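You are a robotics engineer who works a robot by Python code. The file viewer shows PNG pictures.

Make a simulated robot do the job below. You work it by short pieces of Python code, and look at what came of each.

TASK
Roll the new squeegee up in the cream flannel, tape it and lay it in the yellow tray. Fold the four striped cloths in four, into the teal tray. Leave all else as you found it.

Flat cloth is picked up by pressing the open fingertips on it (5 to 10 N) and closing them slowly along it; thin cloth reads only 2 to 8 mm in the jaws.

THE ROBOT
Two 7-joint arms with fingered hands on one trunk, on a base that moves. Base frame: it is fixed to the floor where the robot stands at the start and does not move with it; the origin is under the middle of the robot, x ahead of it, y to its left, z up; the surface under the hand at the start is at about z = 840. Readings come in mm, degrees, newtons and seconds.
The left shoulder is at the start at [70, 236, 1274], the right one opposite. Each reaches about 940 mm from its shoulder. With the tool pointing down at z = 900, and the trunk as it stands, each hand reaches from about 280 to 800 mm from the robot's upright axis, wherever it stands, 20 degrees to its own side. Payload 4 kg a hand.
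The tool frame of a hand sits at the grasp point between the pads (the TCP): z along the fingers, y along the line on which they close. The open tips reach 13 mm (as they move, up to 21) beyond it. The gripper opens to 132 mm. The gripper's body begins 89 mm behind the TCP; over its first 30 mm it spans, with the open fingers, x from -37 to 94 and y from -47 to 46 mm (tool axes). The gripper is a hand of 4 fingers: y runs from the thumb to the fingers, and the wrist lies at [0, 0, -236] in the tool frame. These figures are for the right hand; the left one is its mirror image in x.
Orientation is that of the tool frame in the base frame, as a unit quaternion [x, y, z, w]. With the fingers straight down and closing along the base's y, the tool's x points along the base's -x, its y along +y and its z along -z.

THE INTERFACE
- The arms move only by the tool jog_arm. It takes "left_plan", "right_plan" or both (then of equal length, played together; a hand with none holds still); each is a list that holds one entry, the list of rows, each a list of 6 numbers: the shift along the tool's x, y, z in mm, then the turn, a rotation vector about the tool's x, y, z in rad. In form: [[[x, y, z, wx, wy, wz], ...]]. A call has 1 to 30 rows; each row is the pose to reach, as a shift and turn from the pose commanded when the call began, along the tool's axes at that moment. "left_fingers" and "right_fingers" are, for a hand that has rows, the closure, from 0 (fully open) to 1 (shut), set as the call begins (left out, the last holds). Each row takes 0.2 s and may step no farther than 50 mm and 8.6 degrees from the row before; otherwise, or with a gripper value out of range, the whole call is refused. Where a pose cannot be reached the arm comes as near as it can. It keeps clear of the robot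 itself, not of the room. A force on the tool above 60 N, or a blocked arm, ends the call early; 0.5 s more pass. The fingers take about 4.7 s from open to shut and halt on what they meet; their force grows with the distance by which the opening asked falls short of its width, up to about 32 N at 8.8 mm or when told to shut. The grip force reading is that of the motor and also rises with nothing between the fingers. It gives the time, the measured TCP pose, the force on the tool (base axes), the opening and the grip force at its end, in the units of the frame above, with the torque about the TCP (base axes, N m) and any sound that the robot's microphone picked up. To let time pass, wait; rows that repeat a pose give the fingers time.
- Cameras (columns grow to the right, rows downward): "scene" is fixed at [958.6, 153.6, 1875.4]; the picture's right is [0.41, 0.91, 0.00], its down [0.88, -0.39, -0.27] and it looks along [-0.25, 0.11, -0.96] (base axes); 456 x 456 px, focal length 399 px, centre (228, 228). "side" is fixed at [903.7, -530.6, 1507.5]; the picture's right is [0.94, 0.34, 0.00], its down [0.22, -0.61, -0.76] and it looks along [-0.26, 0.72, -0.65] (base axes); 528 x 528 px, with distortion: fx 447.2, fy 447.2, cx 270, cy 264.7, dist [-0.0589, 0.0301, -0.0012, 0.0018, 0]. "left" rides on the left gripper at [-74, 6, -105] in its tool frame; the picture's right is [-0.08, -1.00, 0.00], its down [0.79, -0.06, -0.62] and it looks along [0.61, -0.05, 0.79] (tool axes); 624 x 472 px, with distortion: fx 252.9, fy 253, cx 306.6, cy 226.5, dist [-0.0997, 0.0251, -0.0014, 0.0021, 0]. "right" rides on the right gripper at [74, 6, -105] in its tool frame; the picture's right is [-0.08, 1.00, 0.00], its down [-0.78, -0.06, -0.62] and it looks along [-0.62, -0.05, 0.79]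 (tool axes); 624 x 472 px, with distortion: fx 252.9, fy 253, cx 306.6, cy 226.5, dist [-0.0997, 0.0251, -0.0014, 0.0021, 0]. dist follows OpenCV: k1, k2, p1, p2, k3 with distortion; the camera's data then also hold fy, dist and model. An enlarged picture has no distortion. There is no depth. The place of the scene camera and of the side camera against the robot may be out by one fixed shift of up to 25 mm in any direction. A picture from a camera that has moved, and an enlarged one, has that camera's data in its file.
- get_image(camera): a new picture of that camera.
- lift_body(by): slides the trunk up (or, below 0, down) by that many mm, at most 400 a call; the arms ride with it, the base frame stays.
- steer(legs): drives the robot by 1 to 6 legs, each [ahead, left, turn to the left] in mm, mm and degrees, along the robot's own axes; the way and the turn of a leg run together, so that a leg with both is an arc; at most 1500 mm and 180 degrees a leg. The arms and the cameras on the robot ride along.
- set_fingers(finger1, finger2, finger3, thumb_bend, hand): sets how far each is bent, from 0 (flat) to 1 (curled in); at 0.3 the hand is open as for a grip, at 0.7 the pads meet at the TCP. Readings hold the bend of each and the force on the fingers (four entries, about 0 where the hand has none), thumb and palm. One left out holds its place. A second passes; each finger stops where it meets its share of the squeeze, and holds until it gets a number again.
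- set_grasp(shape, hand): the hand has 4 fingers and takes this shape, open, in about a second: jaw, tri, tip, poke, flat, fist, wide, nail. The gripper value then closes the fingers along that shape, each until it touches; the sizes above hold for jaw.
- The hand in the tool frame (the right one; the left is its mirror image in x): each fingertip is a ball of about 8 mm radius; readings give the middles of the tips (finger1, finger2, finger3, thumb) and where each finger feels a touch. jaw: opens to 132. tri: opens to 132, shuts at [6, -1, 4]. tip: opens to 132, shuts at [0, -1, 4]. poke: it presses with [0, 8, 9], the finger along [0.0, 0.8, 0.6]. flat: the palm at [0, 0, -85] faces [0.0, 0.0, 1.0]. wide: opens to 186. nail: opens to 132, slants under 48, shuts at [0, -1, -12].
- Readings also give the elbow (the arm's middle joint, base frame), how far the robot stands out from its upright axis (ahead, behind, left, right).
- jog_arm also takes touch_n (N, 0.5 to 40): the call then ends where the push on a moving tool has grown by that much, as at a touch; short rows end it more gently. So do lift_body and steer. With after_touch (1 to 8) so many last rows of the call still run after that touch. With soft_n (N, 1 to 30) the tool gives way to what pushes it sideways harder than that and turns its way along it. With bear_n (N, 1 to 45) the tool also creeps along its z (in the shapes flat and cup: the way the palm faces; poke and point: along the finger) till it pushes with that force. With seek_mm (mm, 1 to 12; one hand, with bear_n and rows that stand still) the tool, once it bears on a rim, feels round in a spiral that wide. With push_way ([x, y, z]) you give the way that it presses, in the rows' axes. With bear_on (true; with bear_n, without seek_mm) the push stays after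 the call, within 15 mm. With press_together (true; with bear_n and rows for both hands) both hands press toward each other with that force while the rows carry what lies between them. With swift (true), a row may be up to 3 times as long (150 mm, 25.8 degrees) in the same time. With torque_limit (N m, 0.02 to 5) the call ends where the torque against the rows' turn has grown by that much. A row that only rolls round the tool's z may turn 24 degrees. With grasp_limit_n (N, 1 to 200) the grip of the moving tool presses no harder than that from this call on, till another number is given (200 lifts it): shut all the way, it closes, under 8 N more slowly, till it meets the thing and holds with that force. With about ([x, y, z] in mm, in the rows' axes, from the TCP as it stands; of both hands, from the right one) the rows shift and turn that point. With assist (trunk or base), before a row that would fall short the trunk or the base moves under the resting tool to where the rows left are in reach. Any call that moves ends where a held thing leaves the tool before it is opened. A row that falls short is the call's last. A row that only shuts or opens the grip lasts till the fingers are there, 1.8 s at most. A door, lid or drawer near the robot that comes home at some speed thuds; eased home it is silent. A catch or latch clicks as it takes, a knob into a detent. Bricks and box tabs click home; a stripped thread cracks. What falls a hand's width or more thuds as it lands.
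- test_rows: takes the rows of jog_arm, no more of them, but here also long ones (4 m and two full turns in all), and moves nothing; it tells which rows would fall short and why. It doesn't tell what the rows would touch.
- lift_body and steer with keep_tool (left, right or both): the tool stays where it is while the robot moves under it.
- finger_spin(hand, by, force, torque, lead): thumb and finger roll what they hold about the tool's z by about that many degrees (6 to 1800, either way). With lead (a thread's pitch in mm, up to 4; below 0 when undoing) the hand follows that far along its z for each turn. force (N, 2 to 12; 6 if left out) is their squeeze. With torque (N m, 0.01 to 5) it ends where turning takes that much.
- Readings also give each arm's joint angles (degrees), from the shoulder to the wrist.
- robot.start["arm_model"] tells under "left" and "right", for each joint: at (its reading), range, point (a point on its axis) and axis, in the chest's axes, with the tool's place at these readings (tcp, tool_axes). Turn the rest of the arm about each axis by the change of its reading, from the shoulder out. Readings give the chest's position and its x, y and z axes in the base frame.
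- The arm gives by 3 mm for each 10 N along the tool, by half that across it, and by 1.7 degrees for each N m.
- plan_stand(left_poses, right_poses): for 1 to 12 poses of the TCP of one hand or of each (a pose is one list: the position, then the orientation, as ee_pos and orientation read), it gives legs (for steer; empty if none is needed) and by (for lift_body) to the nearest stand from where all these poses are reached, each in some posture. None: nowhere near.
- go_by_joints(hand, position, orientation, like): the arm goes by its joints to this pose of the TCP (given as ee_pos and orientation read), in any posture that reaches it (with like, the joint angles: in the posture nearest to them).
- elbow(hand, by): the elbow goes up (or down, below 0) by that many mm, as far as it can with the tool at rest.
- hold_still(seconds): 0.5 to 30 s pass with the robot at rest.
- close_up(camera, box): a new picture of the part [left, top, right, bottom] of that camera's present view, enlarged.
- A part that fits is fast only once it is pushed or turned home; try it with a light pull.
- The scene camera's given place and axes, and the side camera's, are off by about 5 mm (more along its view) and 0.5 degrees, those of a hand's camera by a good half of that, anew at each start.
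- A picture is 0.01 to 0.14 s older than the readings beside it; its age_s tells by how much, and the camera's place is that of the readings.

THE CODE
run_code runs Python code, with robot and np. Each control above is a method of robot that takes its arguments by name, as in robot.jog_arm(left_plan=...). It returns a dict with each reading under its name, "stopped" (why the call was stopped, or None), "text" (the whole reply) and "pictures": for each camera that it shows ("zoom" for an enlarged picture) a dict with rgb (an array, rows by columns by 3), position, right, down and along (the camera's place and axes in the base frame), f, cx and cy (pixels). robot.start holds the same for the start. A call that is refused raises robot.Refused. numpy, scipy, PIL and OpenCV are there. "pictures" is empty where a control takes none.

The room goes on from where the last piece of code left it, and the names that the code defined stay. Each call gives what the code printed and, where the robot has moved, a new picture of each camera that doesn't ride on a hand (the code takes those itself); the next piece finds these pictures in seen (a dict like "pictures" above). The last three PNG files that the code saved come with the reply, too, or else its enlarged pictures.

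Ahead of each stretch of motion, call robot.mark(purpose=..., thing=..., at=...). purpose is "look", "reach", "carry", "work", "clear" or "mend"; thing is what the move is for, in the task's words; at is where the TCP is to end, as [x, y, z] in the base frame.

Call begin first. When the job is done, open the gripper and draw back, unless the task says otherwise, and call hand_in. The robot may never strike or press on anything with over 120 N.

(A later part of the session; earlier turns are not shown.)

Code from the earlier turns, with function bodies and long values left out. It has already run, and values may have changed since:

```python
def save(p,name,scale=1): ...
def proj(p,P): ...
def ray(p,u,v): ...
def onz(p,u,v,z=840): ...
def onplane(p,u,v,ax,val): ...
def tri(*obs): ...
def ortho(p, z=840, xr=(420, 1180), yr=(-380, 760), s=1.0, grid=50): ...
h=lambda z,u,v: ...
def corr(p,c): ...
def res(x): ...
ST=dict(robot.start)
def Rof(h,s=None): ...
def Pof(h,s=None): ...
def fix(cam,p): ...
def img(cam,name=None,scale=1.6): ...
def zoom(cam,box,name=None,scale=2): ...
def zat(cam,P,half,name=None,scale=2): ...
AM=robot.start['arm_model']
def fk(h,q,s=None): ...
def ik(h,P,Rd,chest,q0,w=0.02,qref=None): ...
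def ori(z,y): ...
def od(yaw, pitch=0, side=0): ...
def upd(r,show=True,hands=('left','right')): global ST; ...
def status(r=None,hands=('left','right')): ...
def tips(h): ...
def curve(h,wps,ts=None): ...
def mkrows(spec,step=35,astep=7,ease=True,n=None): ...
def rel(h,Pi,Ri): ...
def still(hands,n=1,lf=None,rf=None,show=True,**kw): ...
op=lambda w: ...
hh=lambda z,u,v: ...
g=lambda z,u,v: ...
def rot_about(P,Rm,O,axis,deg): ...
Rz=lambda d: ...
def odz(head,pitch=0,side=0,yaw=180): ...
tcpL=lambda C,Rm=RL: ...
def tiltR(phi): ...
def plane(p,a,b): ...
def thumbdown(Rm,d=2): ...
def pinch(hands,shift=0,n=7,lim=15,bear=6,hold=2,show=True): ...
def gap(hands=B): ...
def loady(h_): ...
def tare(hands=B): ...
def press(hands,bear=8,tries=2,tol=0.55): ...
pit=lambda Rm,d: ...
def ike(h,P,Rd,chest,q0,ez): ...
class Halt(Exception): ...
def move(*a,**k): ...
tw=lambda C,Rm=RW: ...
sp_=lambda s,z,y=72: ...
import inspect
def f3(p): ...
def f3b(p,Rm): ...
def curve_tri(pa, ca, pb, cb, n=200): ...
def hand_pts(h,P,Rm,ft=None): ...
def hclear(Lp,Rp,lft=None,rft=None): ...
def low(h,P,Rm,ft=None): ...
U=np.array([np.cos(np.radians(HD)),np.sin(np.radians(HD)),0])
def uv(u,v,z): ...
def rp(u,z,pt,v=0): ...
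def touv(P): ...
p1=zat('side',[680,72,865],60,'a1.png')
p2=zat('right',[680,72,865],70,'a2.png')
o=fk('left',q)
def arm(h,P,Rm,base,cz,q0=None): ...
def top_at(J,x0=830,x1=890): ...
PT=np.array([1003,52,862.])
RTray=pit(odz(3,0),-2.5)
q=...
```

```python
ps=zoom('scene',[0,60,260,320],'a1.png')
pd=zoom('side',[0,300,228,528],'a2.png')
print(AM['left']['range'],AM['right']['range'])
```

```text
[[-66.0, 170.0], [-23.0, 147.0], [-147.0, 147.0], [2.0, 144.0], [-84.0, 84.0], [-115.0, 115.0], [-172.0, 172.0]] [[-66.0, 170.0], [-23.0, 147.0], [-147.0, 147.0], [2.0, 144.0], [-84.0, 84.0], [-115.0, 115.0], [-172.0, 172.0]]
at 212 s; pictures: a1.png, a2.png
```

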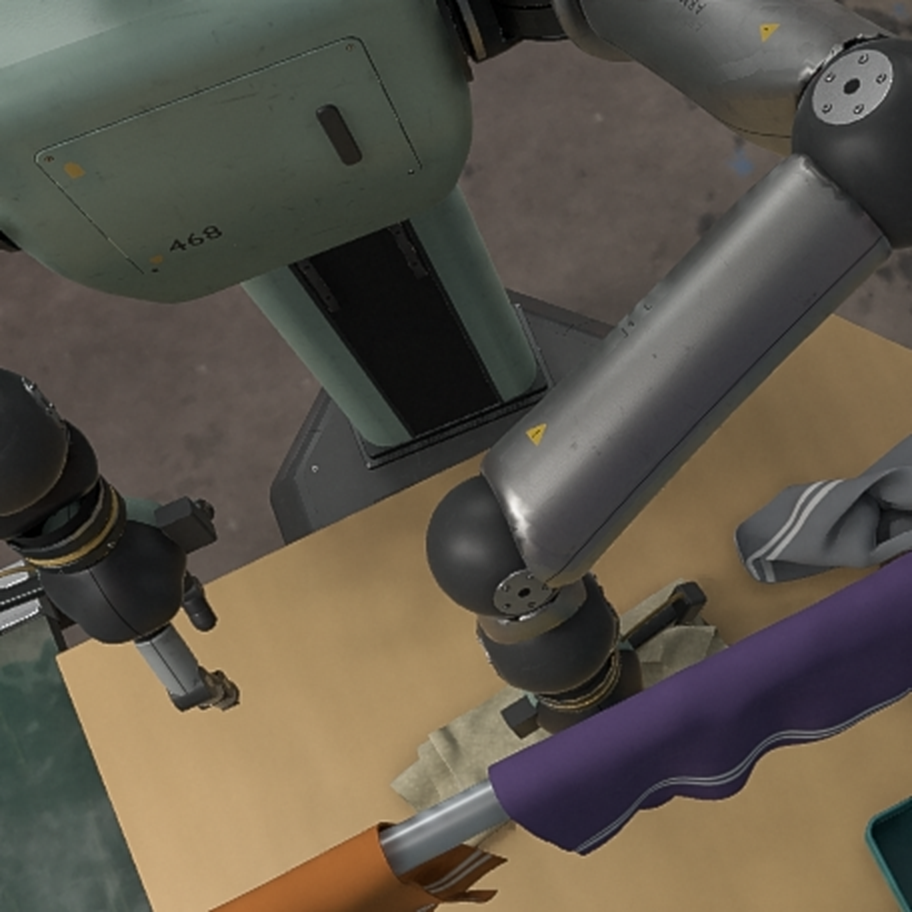

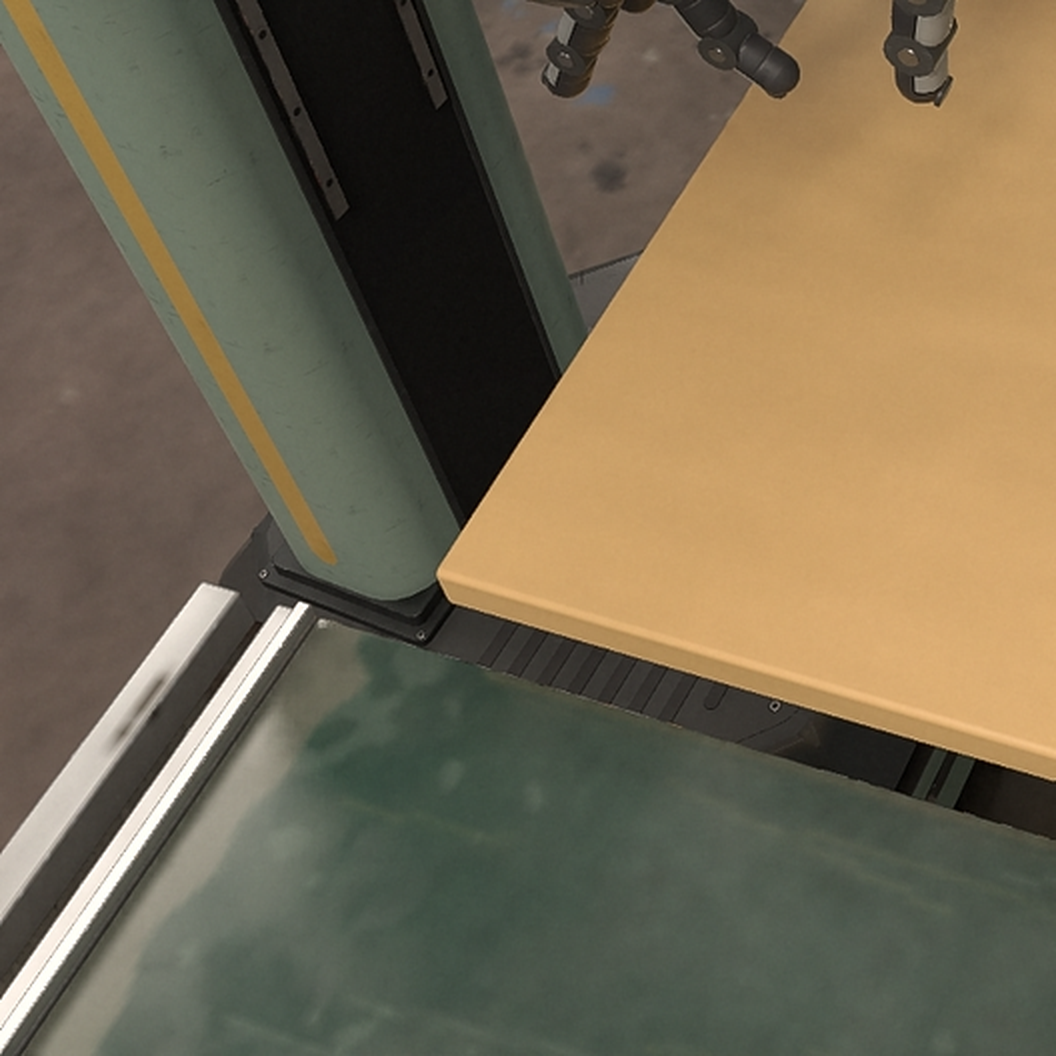

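```python
c,e=tri(hh(ps,368,468),hh(pd,425,650)); print(c,e)
zb=c[2]
for nm,(u,v) in (('screw',(775,706)),('front a',(918,742)),('front b',(895,788)),('bar a',(930,748)),('bar b',(975,757)),('bar c',(955,808))):
    print(nm,[onz(*hh(pd,u,v),z) for z in (0,100,zb-10,400,600)])
for (u,v) in ((270,490),(325,385),(510,288),(610,325),(285,540)): print(onz(*hh(ps,u,v),zb-10))
pd2=zoom('side',[160,440,260,528],'a2.png')
```

```text
[160.8 -79.3 242.3] [2.1, 2.1]
screw [array([307.9,  58.7,   0. ]), array([347.5,  20.4, 100. ]), array([399.8, -30.4, 232.3]), array([466.1, -94.7, 400. ]), array([ 545.1, -171.4,  600. ])]
front a [array([425.9,  70.8,  -0. ]), array([457.7,  31.6, 100. ]), array([499.7, -20.2, 232.3]), array([552.9, -85.8, 400. ]), array([ 616.4, -164.1,  600. ])]
front b [array([425.5,  33.4,   0. ]), array([457.3,  -3.3, 100. ]), array([499.3, -51.8, 232.3]), array([ 552.6, -113.4,  400. ]), array([ 616.2, -186.7,  600. ])]
bar a [array([436.7,  69.7,  -0. ]), array([467.7,  30.6, 100. ]), array([508.8, -21.1, 232.3]), array([560.9, -86.6, 400. ]), array([ 623. , -164.8,  600. ])]
bar b [array([472.2,  75. ,   0. ]), array([500.9,  35.6, 100. ]), array([538.9, -16.6, 232.3]), array([587. , -82.7, 400. ]), array([ 644.4, -161.5,  600. ])]
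bar c [array([474.7,  35.2,   0. ]), array([503.3,  -1.6, 100. ]), array([541. , -50.3, 232.3]), array([ 588.9, -112. ,  400. ]), array([ 646. , -185.6,  600. ])]
[ 130.9 -203.4  232.3]
[ 23.2 -94.  232.3]
[ -8.1 172.1 232.3]
[ 95.3 271.6 232.3]
[ 201.6 -207.1  232.3]
at 212 s; pictures: a2.png
```

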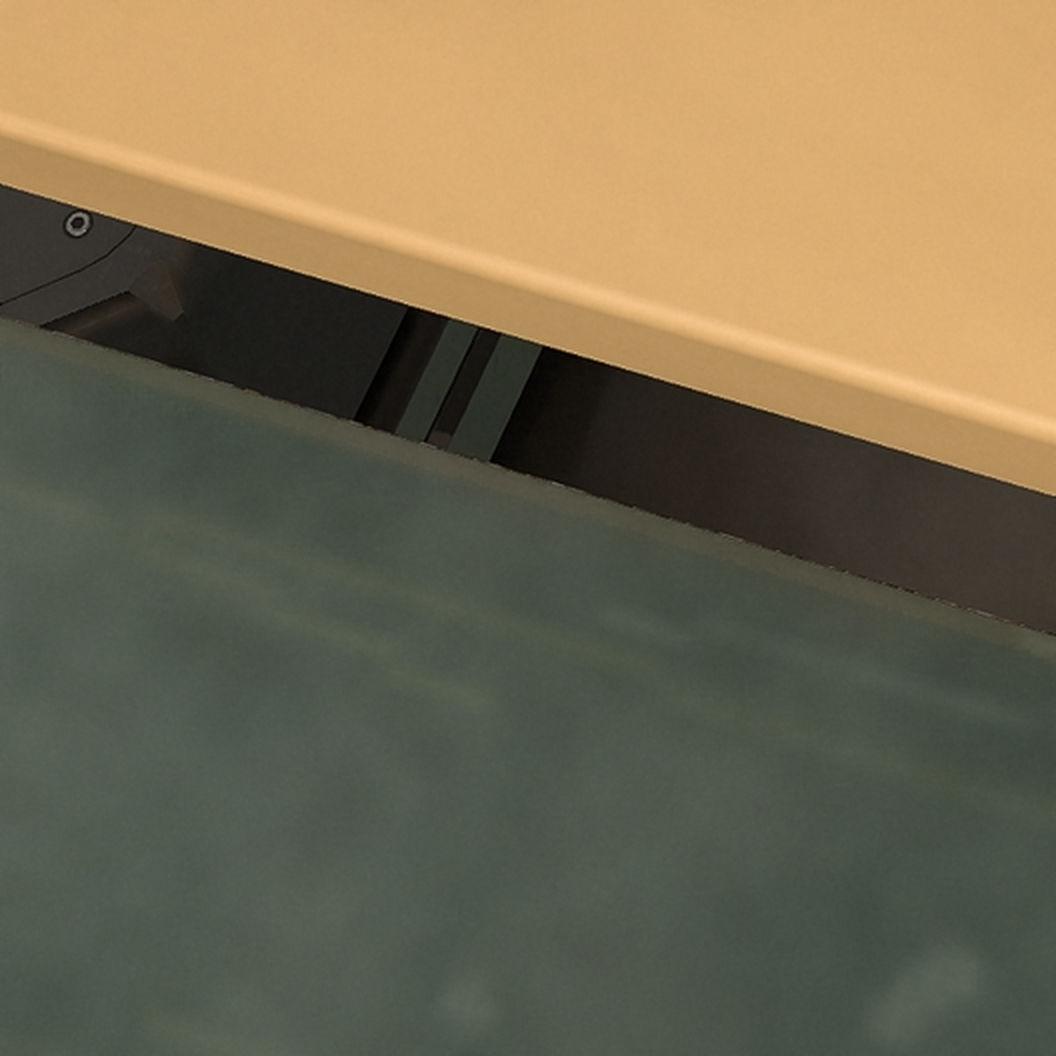

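```python
ps=zoom('scene',[0,200,250,450],'a1.png')
pd=zoom('side',[280,0,528,260],'a2.png')
```

```text
at 212 s; pictures: a1.png, a2.png
```

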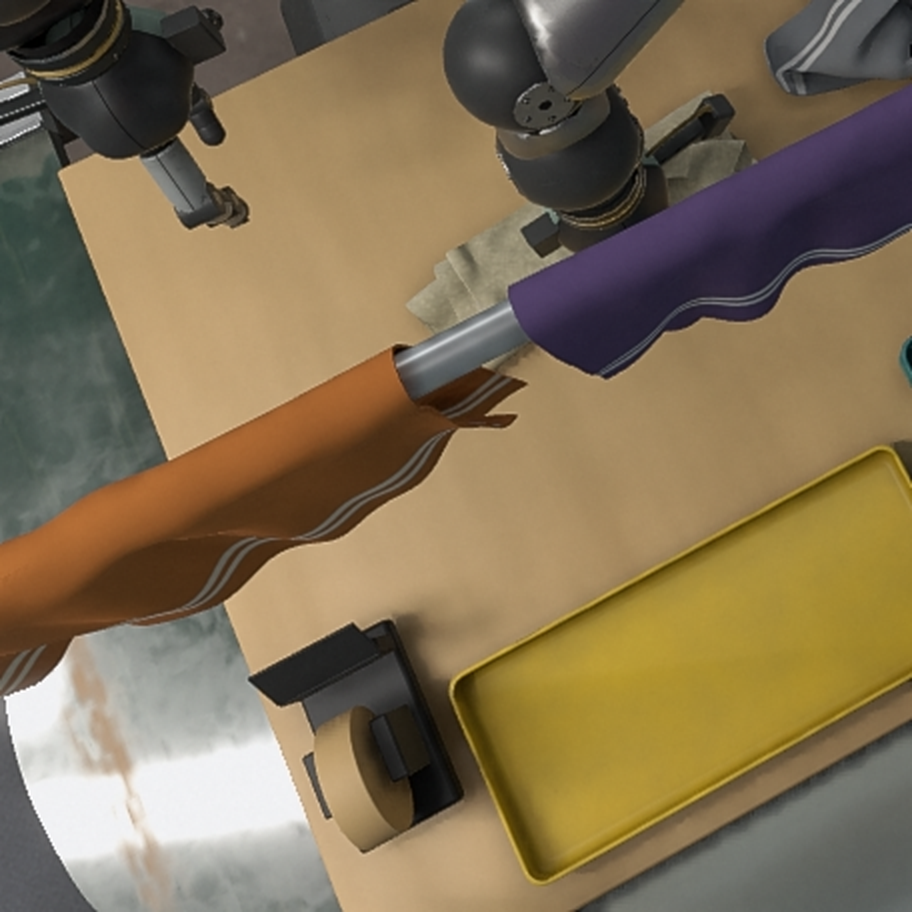

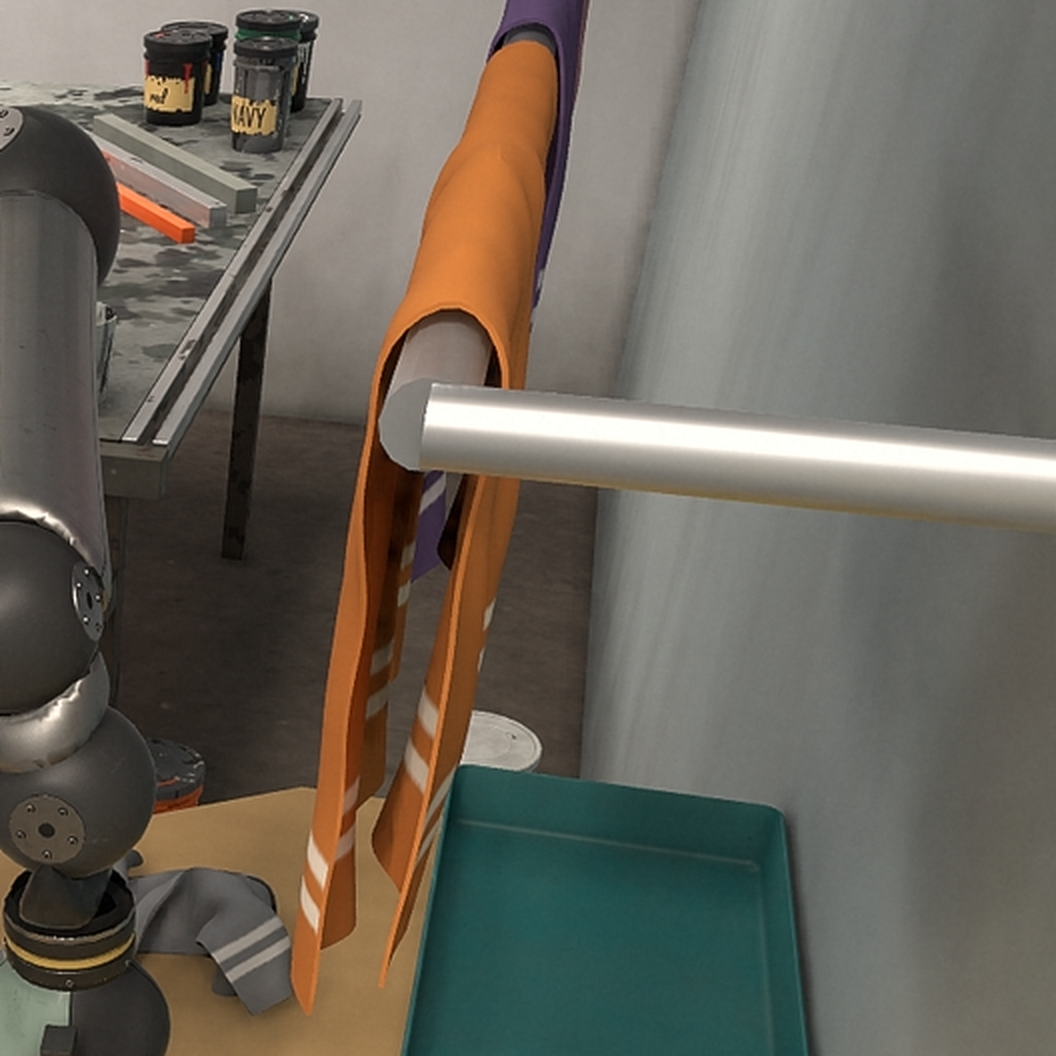

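```python
RG=pit(odz(10.5,0),-2.5)
print(RG[:,2],RG[:,1])
PGp=uv(39.5,4,857.5)
for base,cz,P,Rm in (((223,46,0),1084,PGp,RG),((270,30,-14),1084,PT,odz(3,4)),((270,30,-14),1084,PT+[0,0,50],odz(3,4)),((275,30,-16),1084,PT,odz(3,2))):
    q,e,a,J=arm('left',P,Rm,base,cz); print(base,cz,q.round(),e,a,'elbow',J[3].round(),'top',top_at(J))
robot.mark(purpose='reach',thing='rolled squeegee',at=list(PGp))
move(L=[(Pof('left')+[0,0,24],Rof('left'))],n=2,show=False)
move(L=[(uv(52,14,918),odz(10.5,0)),(PGp+[2,0,52],RG)],lf=op(96),n=12,grasp_limit_n=18)
print([touv(t) for t in tips('left')])
p1=zat('side',[700,78,870],90,'a1.png')
p2=zat('right',[680,72,865],70,'a2.png')
p3=img('left','a3.png')
```

```text
[-0.  0. -1.] [-1.  -0.2  0. ]
(223, 46, 0) 1084 [ 117.   15. -110.  101.  -72.   26.    6.] 0.0 0.0 elbow [ 601.  343. 1232.] top None
(270, 30, -14) 1084 [ 115.    7. -142.   55.  -61.   44.  -24.] 0.0 0.0 elbow [ 713.  190. 1213.] top [ 783.  138. 1193.]
(270, 30, -14) 1084 [ 120.    5. -145.   53.  -63.   51.  -26.] 0.0 0.0 elbow [ 701.  180. 1236.] top [ 786.  122. 1220.]
(275, 30, -16) 1084 [ 116.   10. -141.   57.  -63.   44.  -25.] 0.0 0.0 elbow [ 726.  192. 1215.] top [ 783.  148. 1199.]
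t 216.1 stopped: None | ["left joints allow a turn about the tool's z of: [190.0, -160.0]"]
  L [707.5, 85.8, 909.1] z [-0.05, -0.0, -1.0] y [-0.98, -0.18, 0.05] F [0.0, -0.1, 0.3] w 95.8 g 0.1 ff [0.0, 0.0, 0.0, 0.0, 0.1, 0.0] q [120, 15, -113, 103, -69, 27, 7] el [598.1, 343.9, 1294.1]
[array([-14. ,  29.6, 906.4]), array([-14.7,   7.7, 907.7]), array([-14.7, -15.5, 905.3]), array([ 98.7,   1.5, 902.4])]
at 216 s; pictures: scene, side, a1.png, a2.png, a3.png
```

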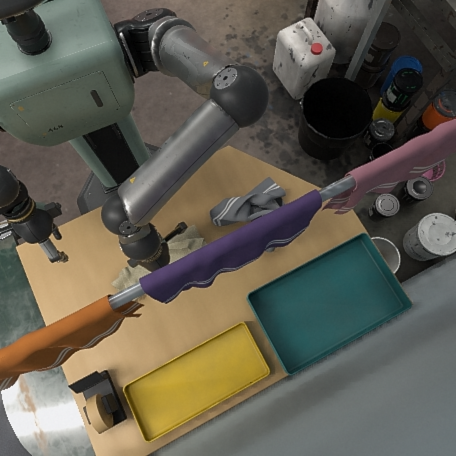

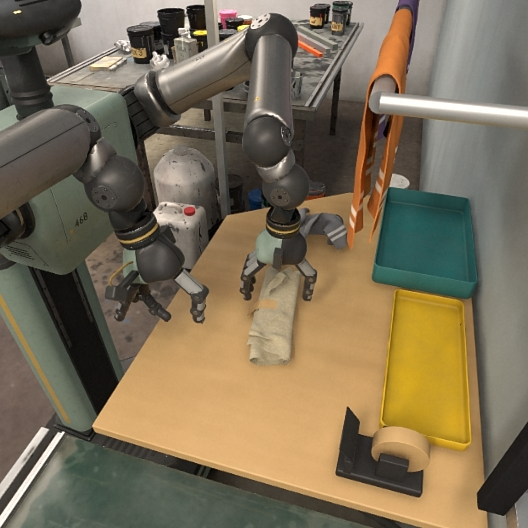

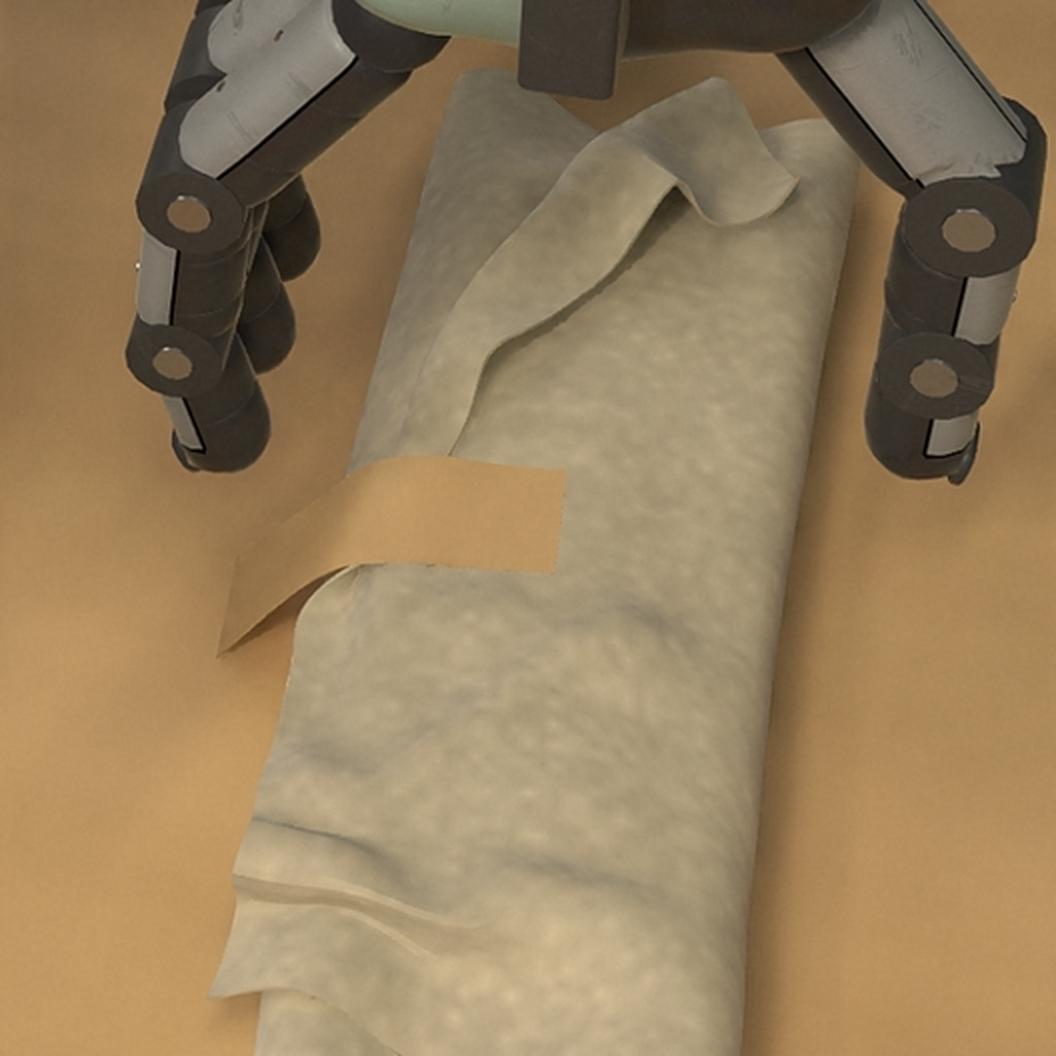

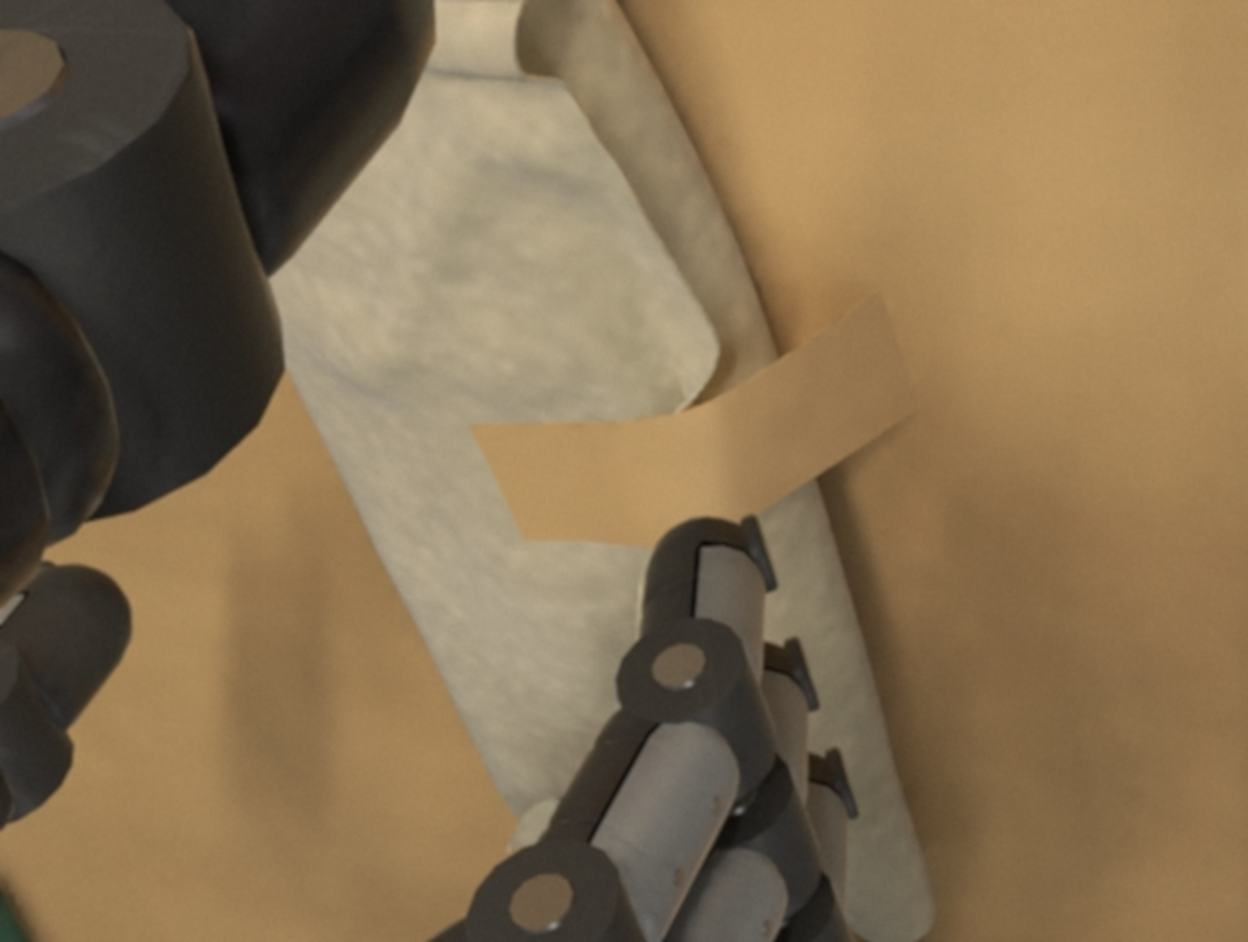

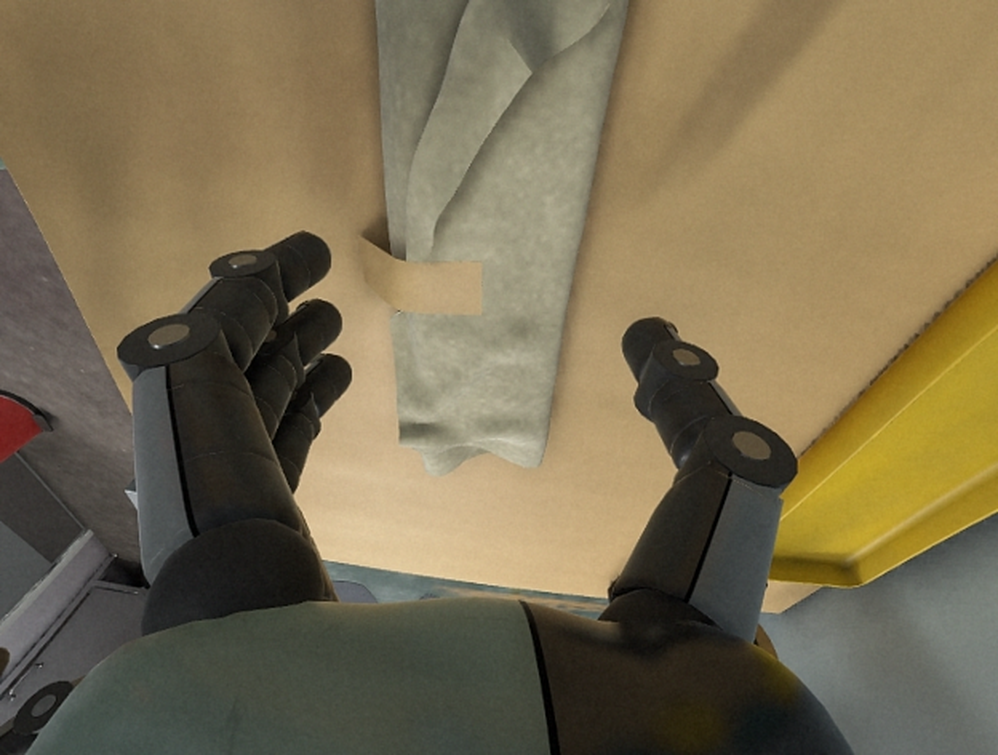

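```python
PGp=uv(39,0,857.5)
robot.mark(purpose='reach',thing='rolled squeegee',at=list(PGp))
upd(robot.lift_body(by=-34))
move(L=[(PGp+[0,0,12],RG),(PGp,RG)],step=7)
print([touv(t) for t in tips('left')])
p2=zat('right',[670,72,855],50,'a2.png')
move(L=[(PGp-5.5*U,RG)],lf=1.0,n=3,hold=4,grasp_limit_n=18)
print([touv(t) for t in tips('left')],ST['left_finger forces'])
p1=zat('side',[700,78,860],80,'a1.png')
p3=zat('right',[670,72,855],50,'a3.png')
```

```text
t 217.1 stopped: None | []
  L [706.9, 85.5, 875.6] z [-0.05, -0.0, -1.0] y [-0.98, -0.18, 0.05] F [0.0, 0.1, 0.4] w 95.8 g 0.0 ff [0.0, 0.1, 0.0, 0.0, 0.0, 0.1] q [120, 15, -113, 103, -69, 28, 8] el [597.1, 342.9, 1262.0]
  R [604.9, -104.6, 955.4] z [0.26, 0.01, -0.96] y [-0.96, -0.03, -0.26] F [-0.1, -0.2, 0.1] w 45.0 g 0.0 ff [0.0, 0.0, 0.0, 0.0, 0.1, 0.0] q [128, 41, -91, 144, -84, 20, 12] el [515.9, -393.1, 1271.8]
t 218.6 stopped: None | ["left joints allow a turn about the tool's z of: [190.0, -160.0]"]
  L [707.5, 81.0, 858.3] z [-0.04, 0.0, -1.0] y [-0.98, -0.18, 0.04] F [-0.5, 0.1, 3.1] w 96.0 g 0.0 ff [0.1, 0.0, 0.0, 0.1, 2.5, 0.0] q [118, 13, -114, 102, -68, 25, 8] el [602.9, 336.0, 1253.1]
[array([-15.1,  25. , 855.2]), array([-15.8,   3.1, 856.4]), array([-15.8, -20.1, 853.9]), array([ 97.7,  -3.1, 852.1])]
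t 220.5 stopped: None | ["left joints allow a turn about the tool's z of: [200.0, -160.0]"]
  L [701.5, 80.3, 857.8] z [-0.04, 0.0, -1.0] y [-0.98, -0.18, 0.04] F [0.1, 0.0, 4.5] w 68.4 g 0.0 ff [0.0, 0.0, 0.2, 0.1, 4.2, 0.1] q [118, 14, -113, 104, -68, 25, 9] el [603.0, 338.9, 1251.9]
[array([ -2.2,  25.2, 852.9]), array([ -5.3,   2. , 854.1]), array([ -4.6, -20.5, 853.1]), array([ 83.6,  -2.1, 853.4])] [0.0, 0.0, 0.2, 0.1, 4.2, 0.1]
at 221 s; pictures: scene, side, a2.png, a1.png, a3.png
```

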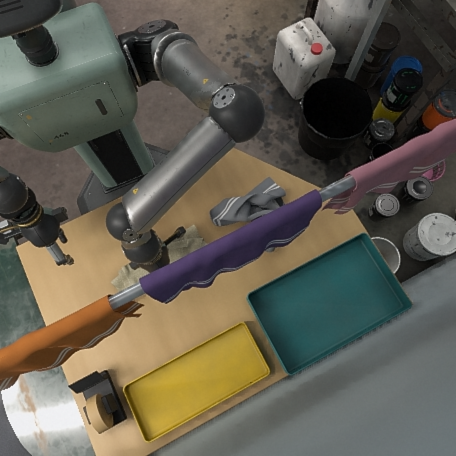

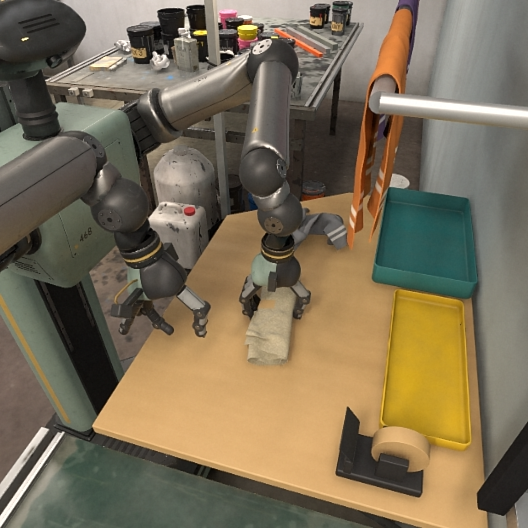

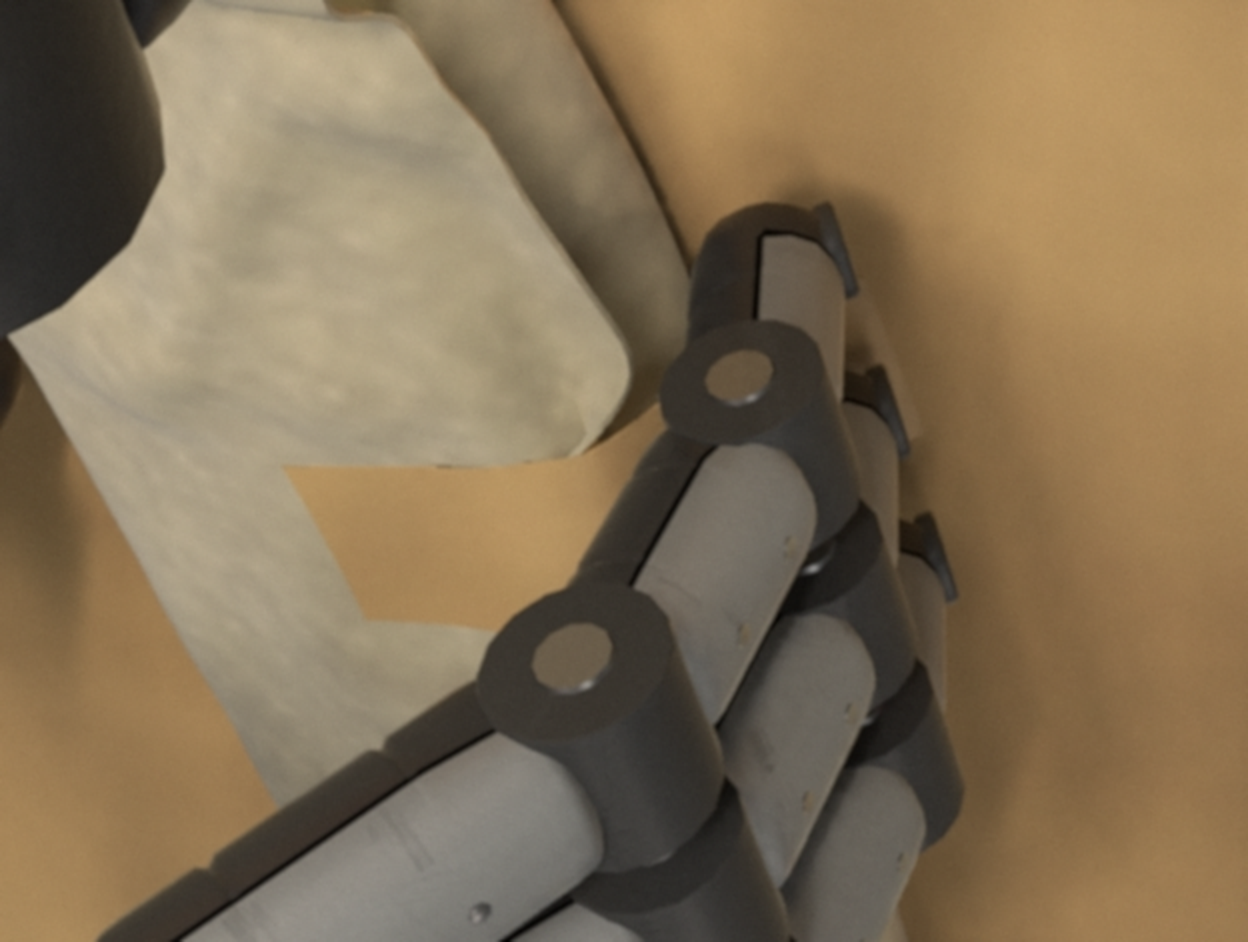

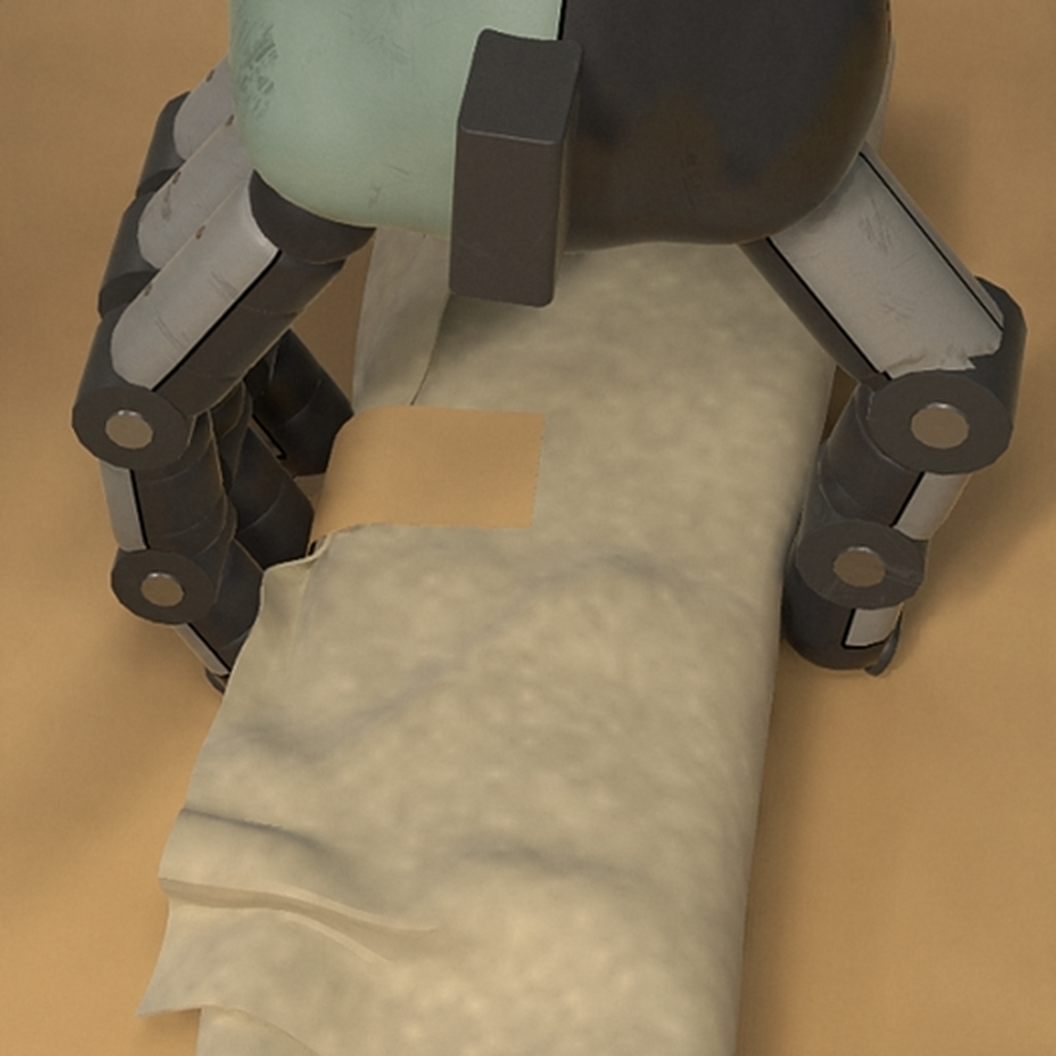

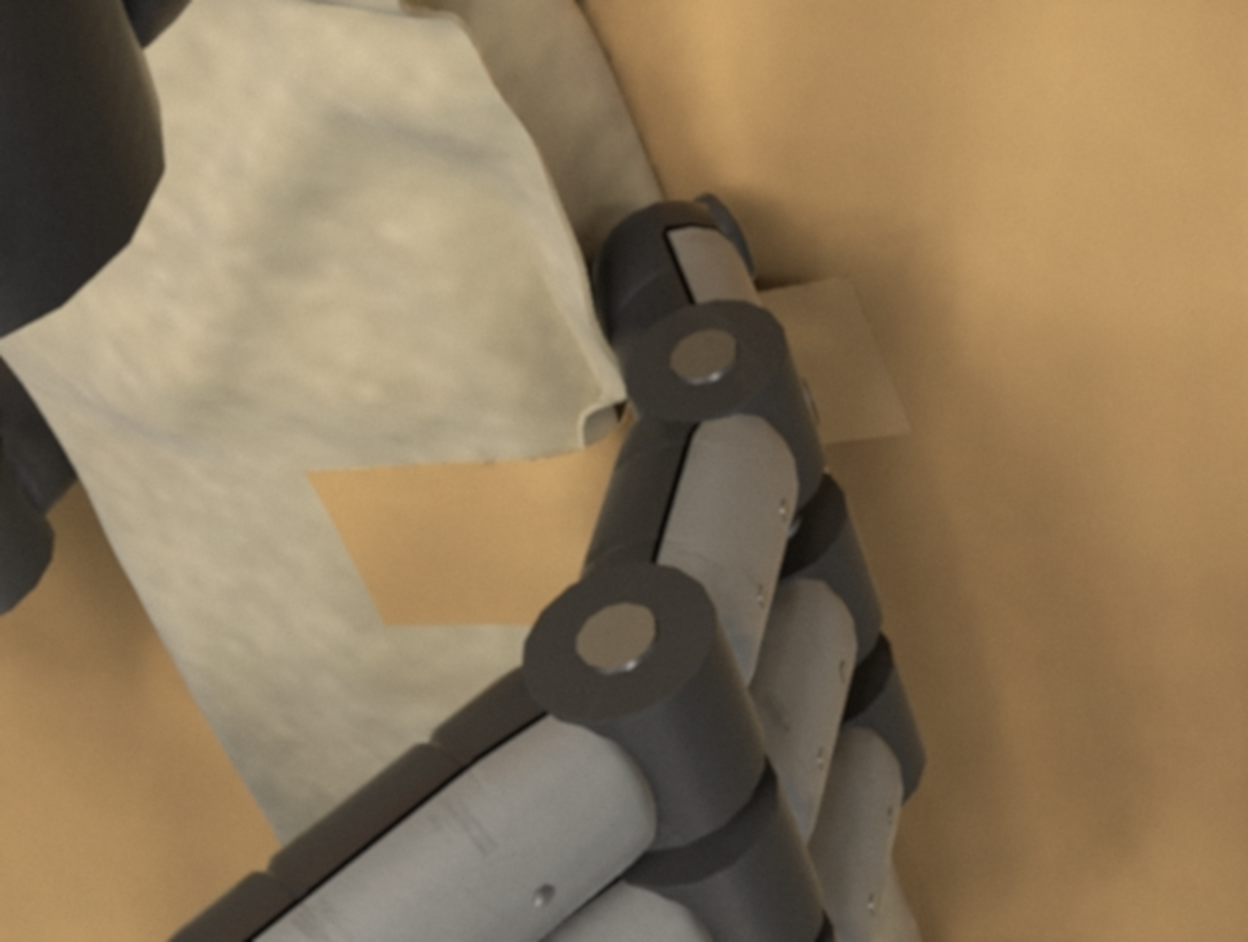

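```python
move(L=[(PGp-3*U+[0,0,1.5],RG)],lf=1.0,n=2,hold=3,grasp_limit_n=18)
print([touv(t) for t in tips('left')],ST['left_finger forces'])
p1=zat('side',[700,78,860],80,'a1.png')
p3=zat('right',[670,72,855],50,'a3.png')
```

```text
t 222.7 stopped: None | ["left joints allow a turn about the tool's z of: [200.0, -160.0]"]
  L [702.3, 80.1, 858.2] z [-0.05, -0.0, -1.0] y [-0.98, -0.18, 0.05] F [-0.9, -0.2, 2.6] w 63.1 g 18.0 ff [2.6, 0.7, 2.5, 0.0, 9.3, 0.0] q [118, 14, -113, 103, -68, 26, 9] el [603.1, 338.0, 1252.0]
[array([ -1.9,  25. , 855.1]), array([ -3.3,   2.7, 854.3]), array([ -3.2, -20.5, 855.2]), array([ 78.4,  -2.7, 852.9])] [2.6, 0.7, 2.5, 0.0, 9.3, 0.0]
at 223 s; pictures: scene, side, a1.png, a3.png
```

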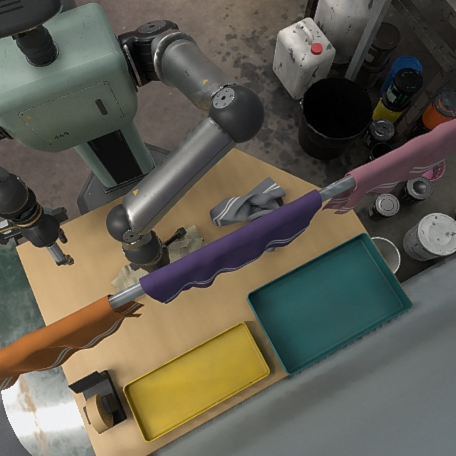

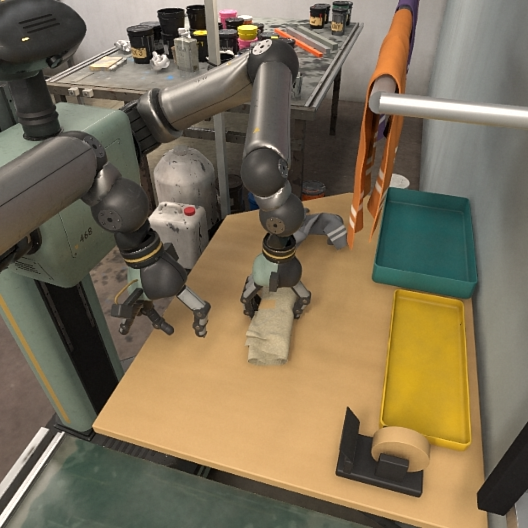

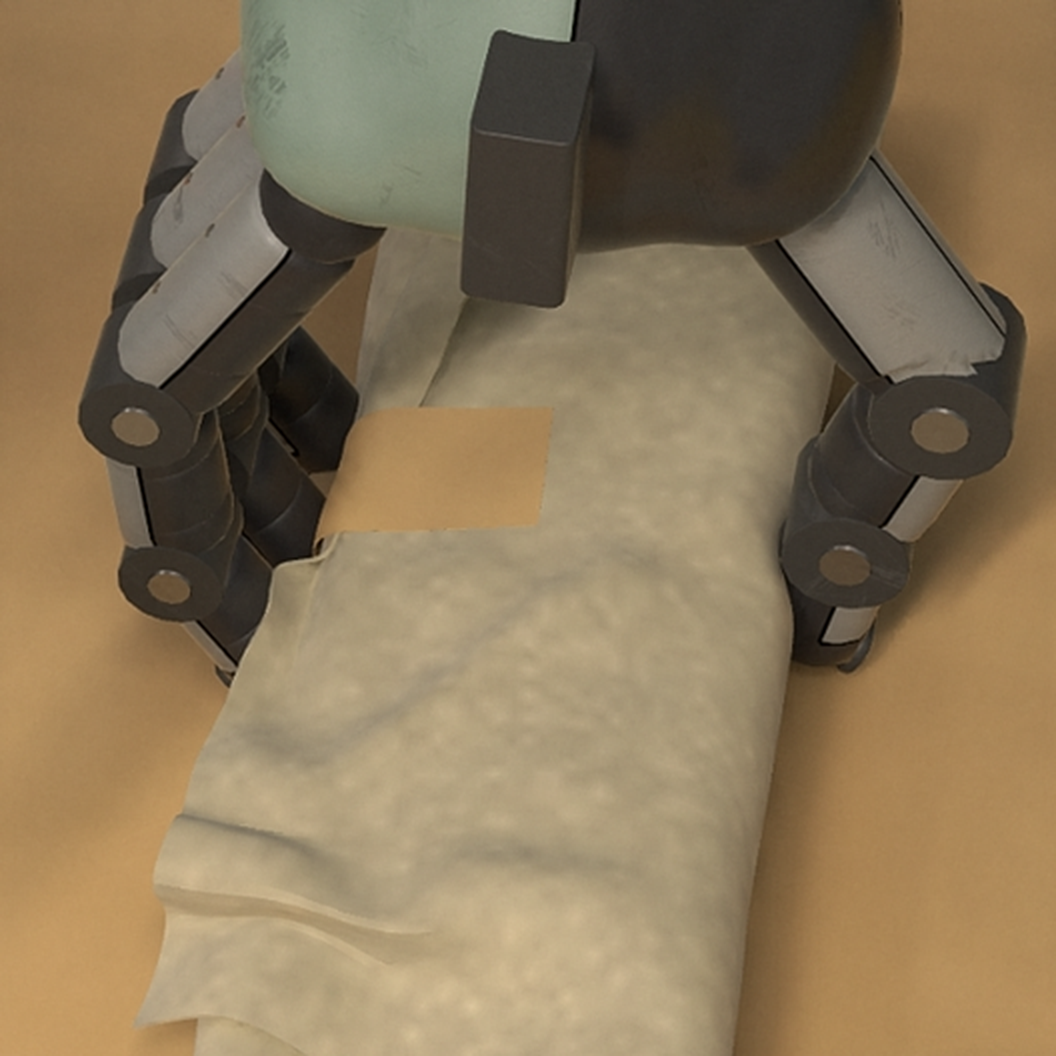

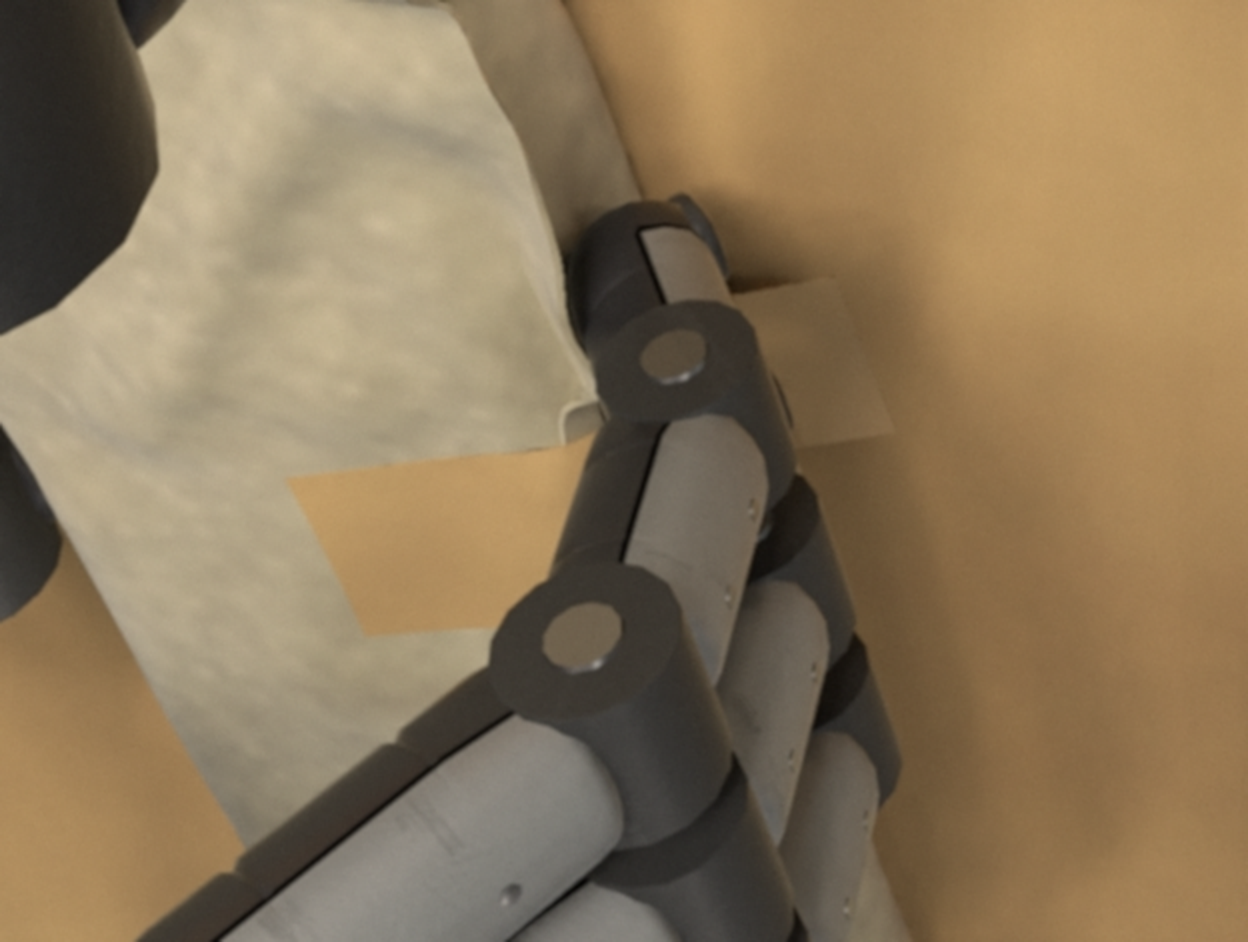

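```python
robot.mark(purpose='carry',thing='rolled squeegee',at=list(Pof('left')+[0,0,70]))
P0=Pof('left').copy()
move(L=[(P0+[0,0,20],RG),(P0+[0,0,70],RG)],step=10)
print([touv(t) for t in tips('left')],ST['left_finger forces'])
p1=zat('side',[700,78,920],140,'a1.png')
p3=zat('right',[680,72,915],70,'a3.png')
p2=img('left','a2.png')
```

```text
t 225.1 stopped: None | ["left joints allow a turn about the tool's z of: [200.0, -160.0]"]
  L [702.6, 80.6, 927.5] z [-0.05, -0.0, -1.0] y [-0.98, -0.18, 0.05] F [-0.2, 0.0, -1.3] w 62.3 g 18.4 ff [3.3, 1.1, 3.0, 0.0, 9.5, 0.0] q [128, 14, -113, 102, -69, 35, 8] el [574.0, 338.1, 1299.8]
[array([ -1.4,  25.6, 924.1]), array([ -1.8,   2.2, 923.8]), array([ -2.8, -19.9, 924.4]), array([ 78.8,  -2.4, 922.5])] [3.3, 1.1, 3.0, 0.0, 9.5, 0.0]
at 225 s; pictures: scene, side, a1.png, a3.png, a2.png
```

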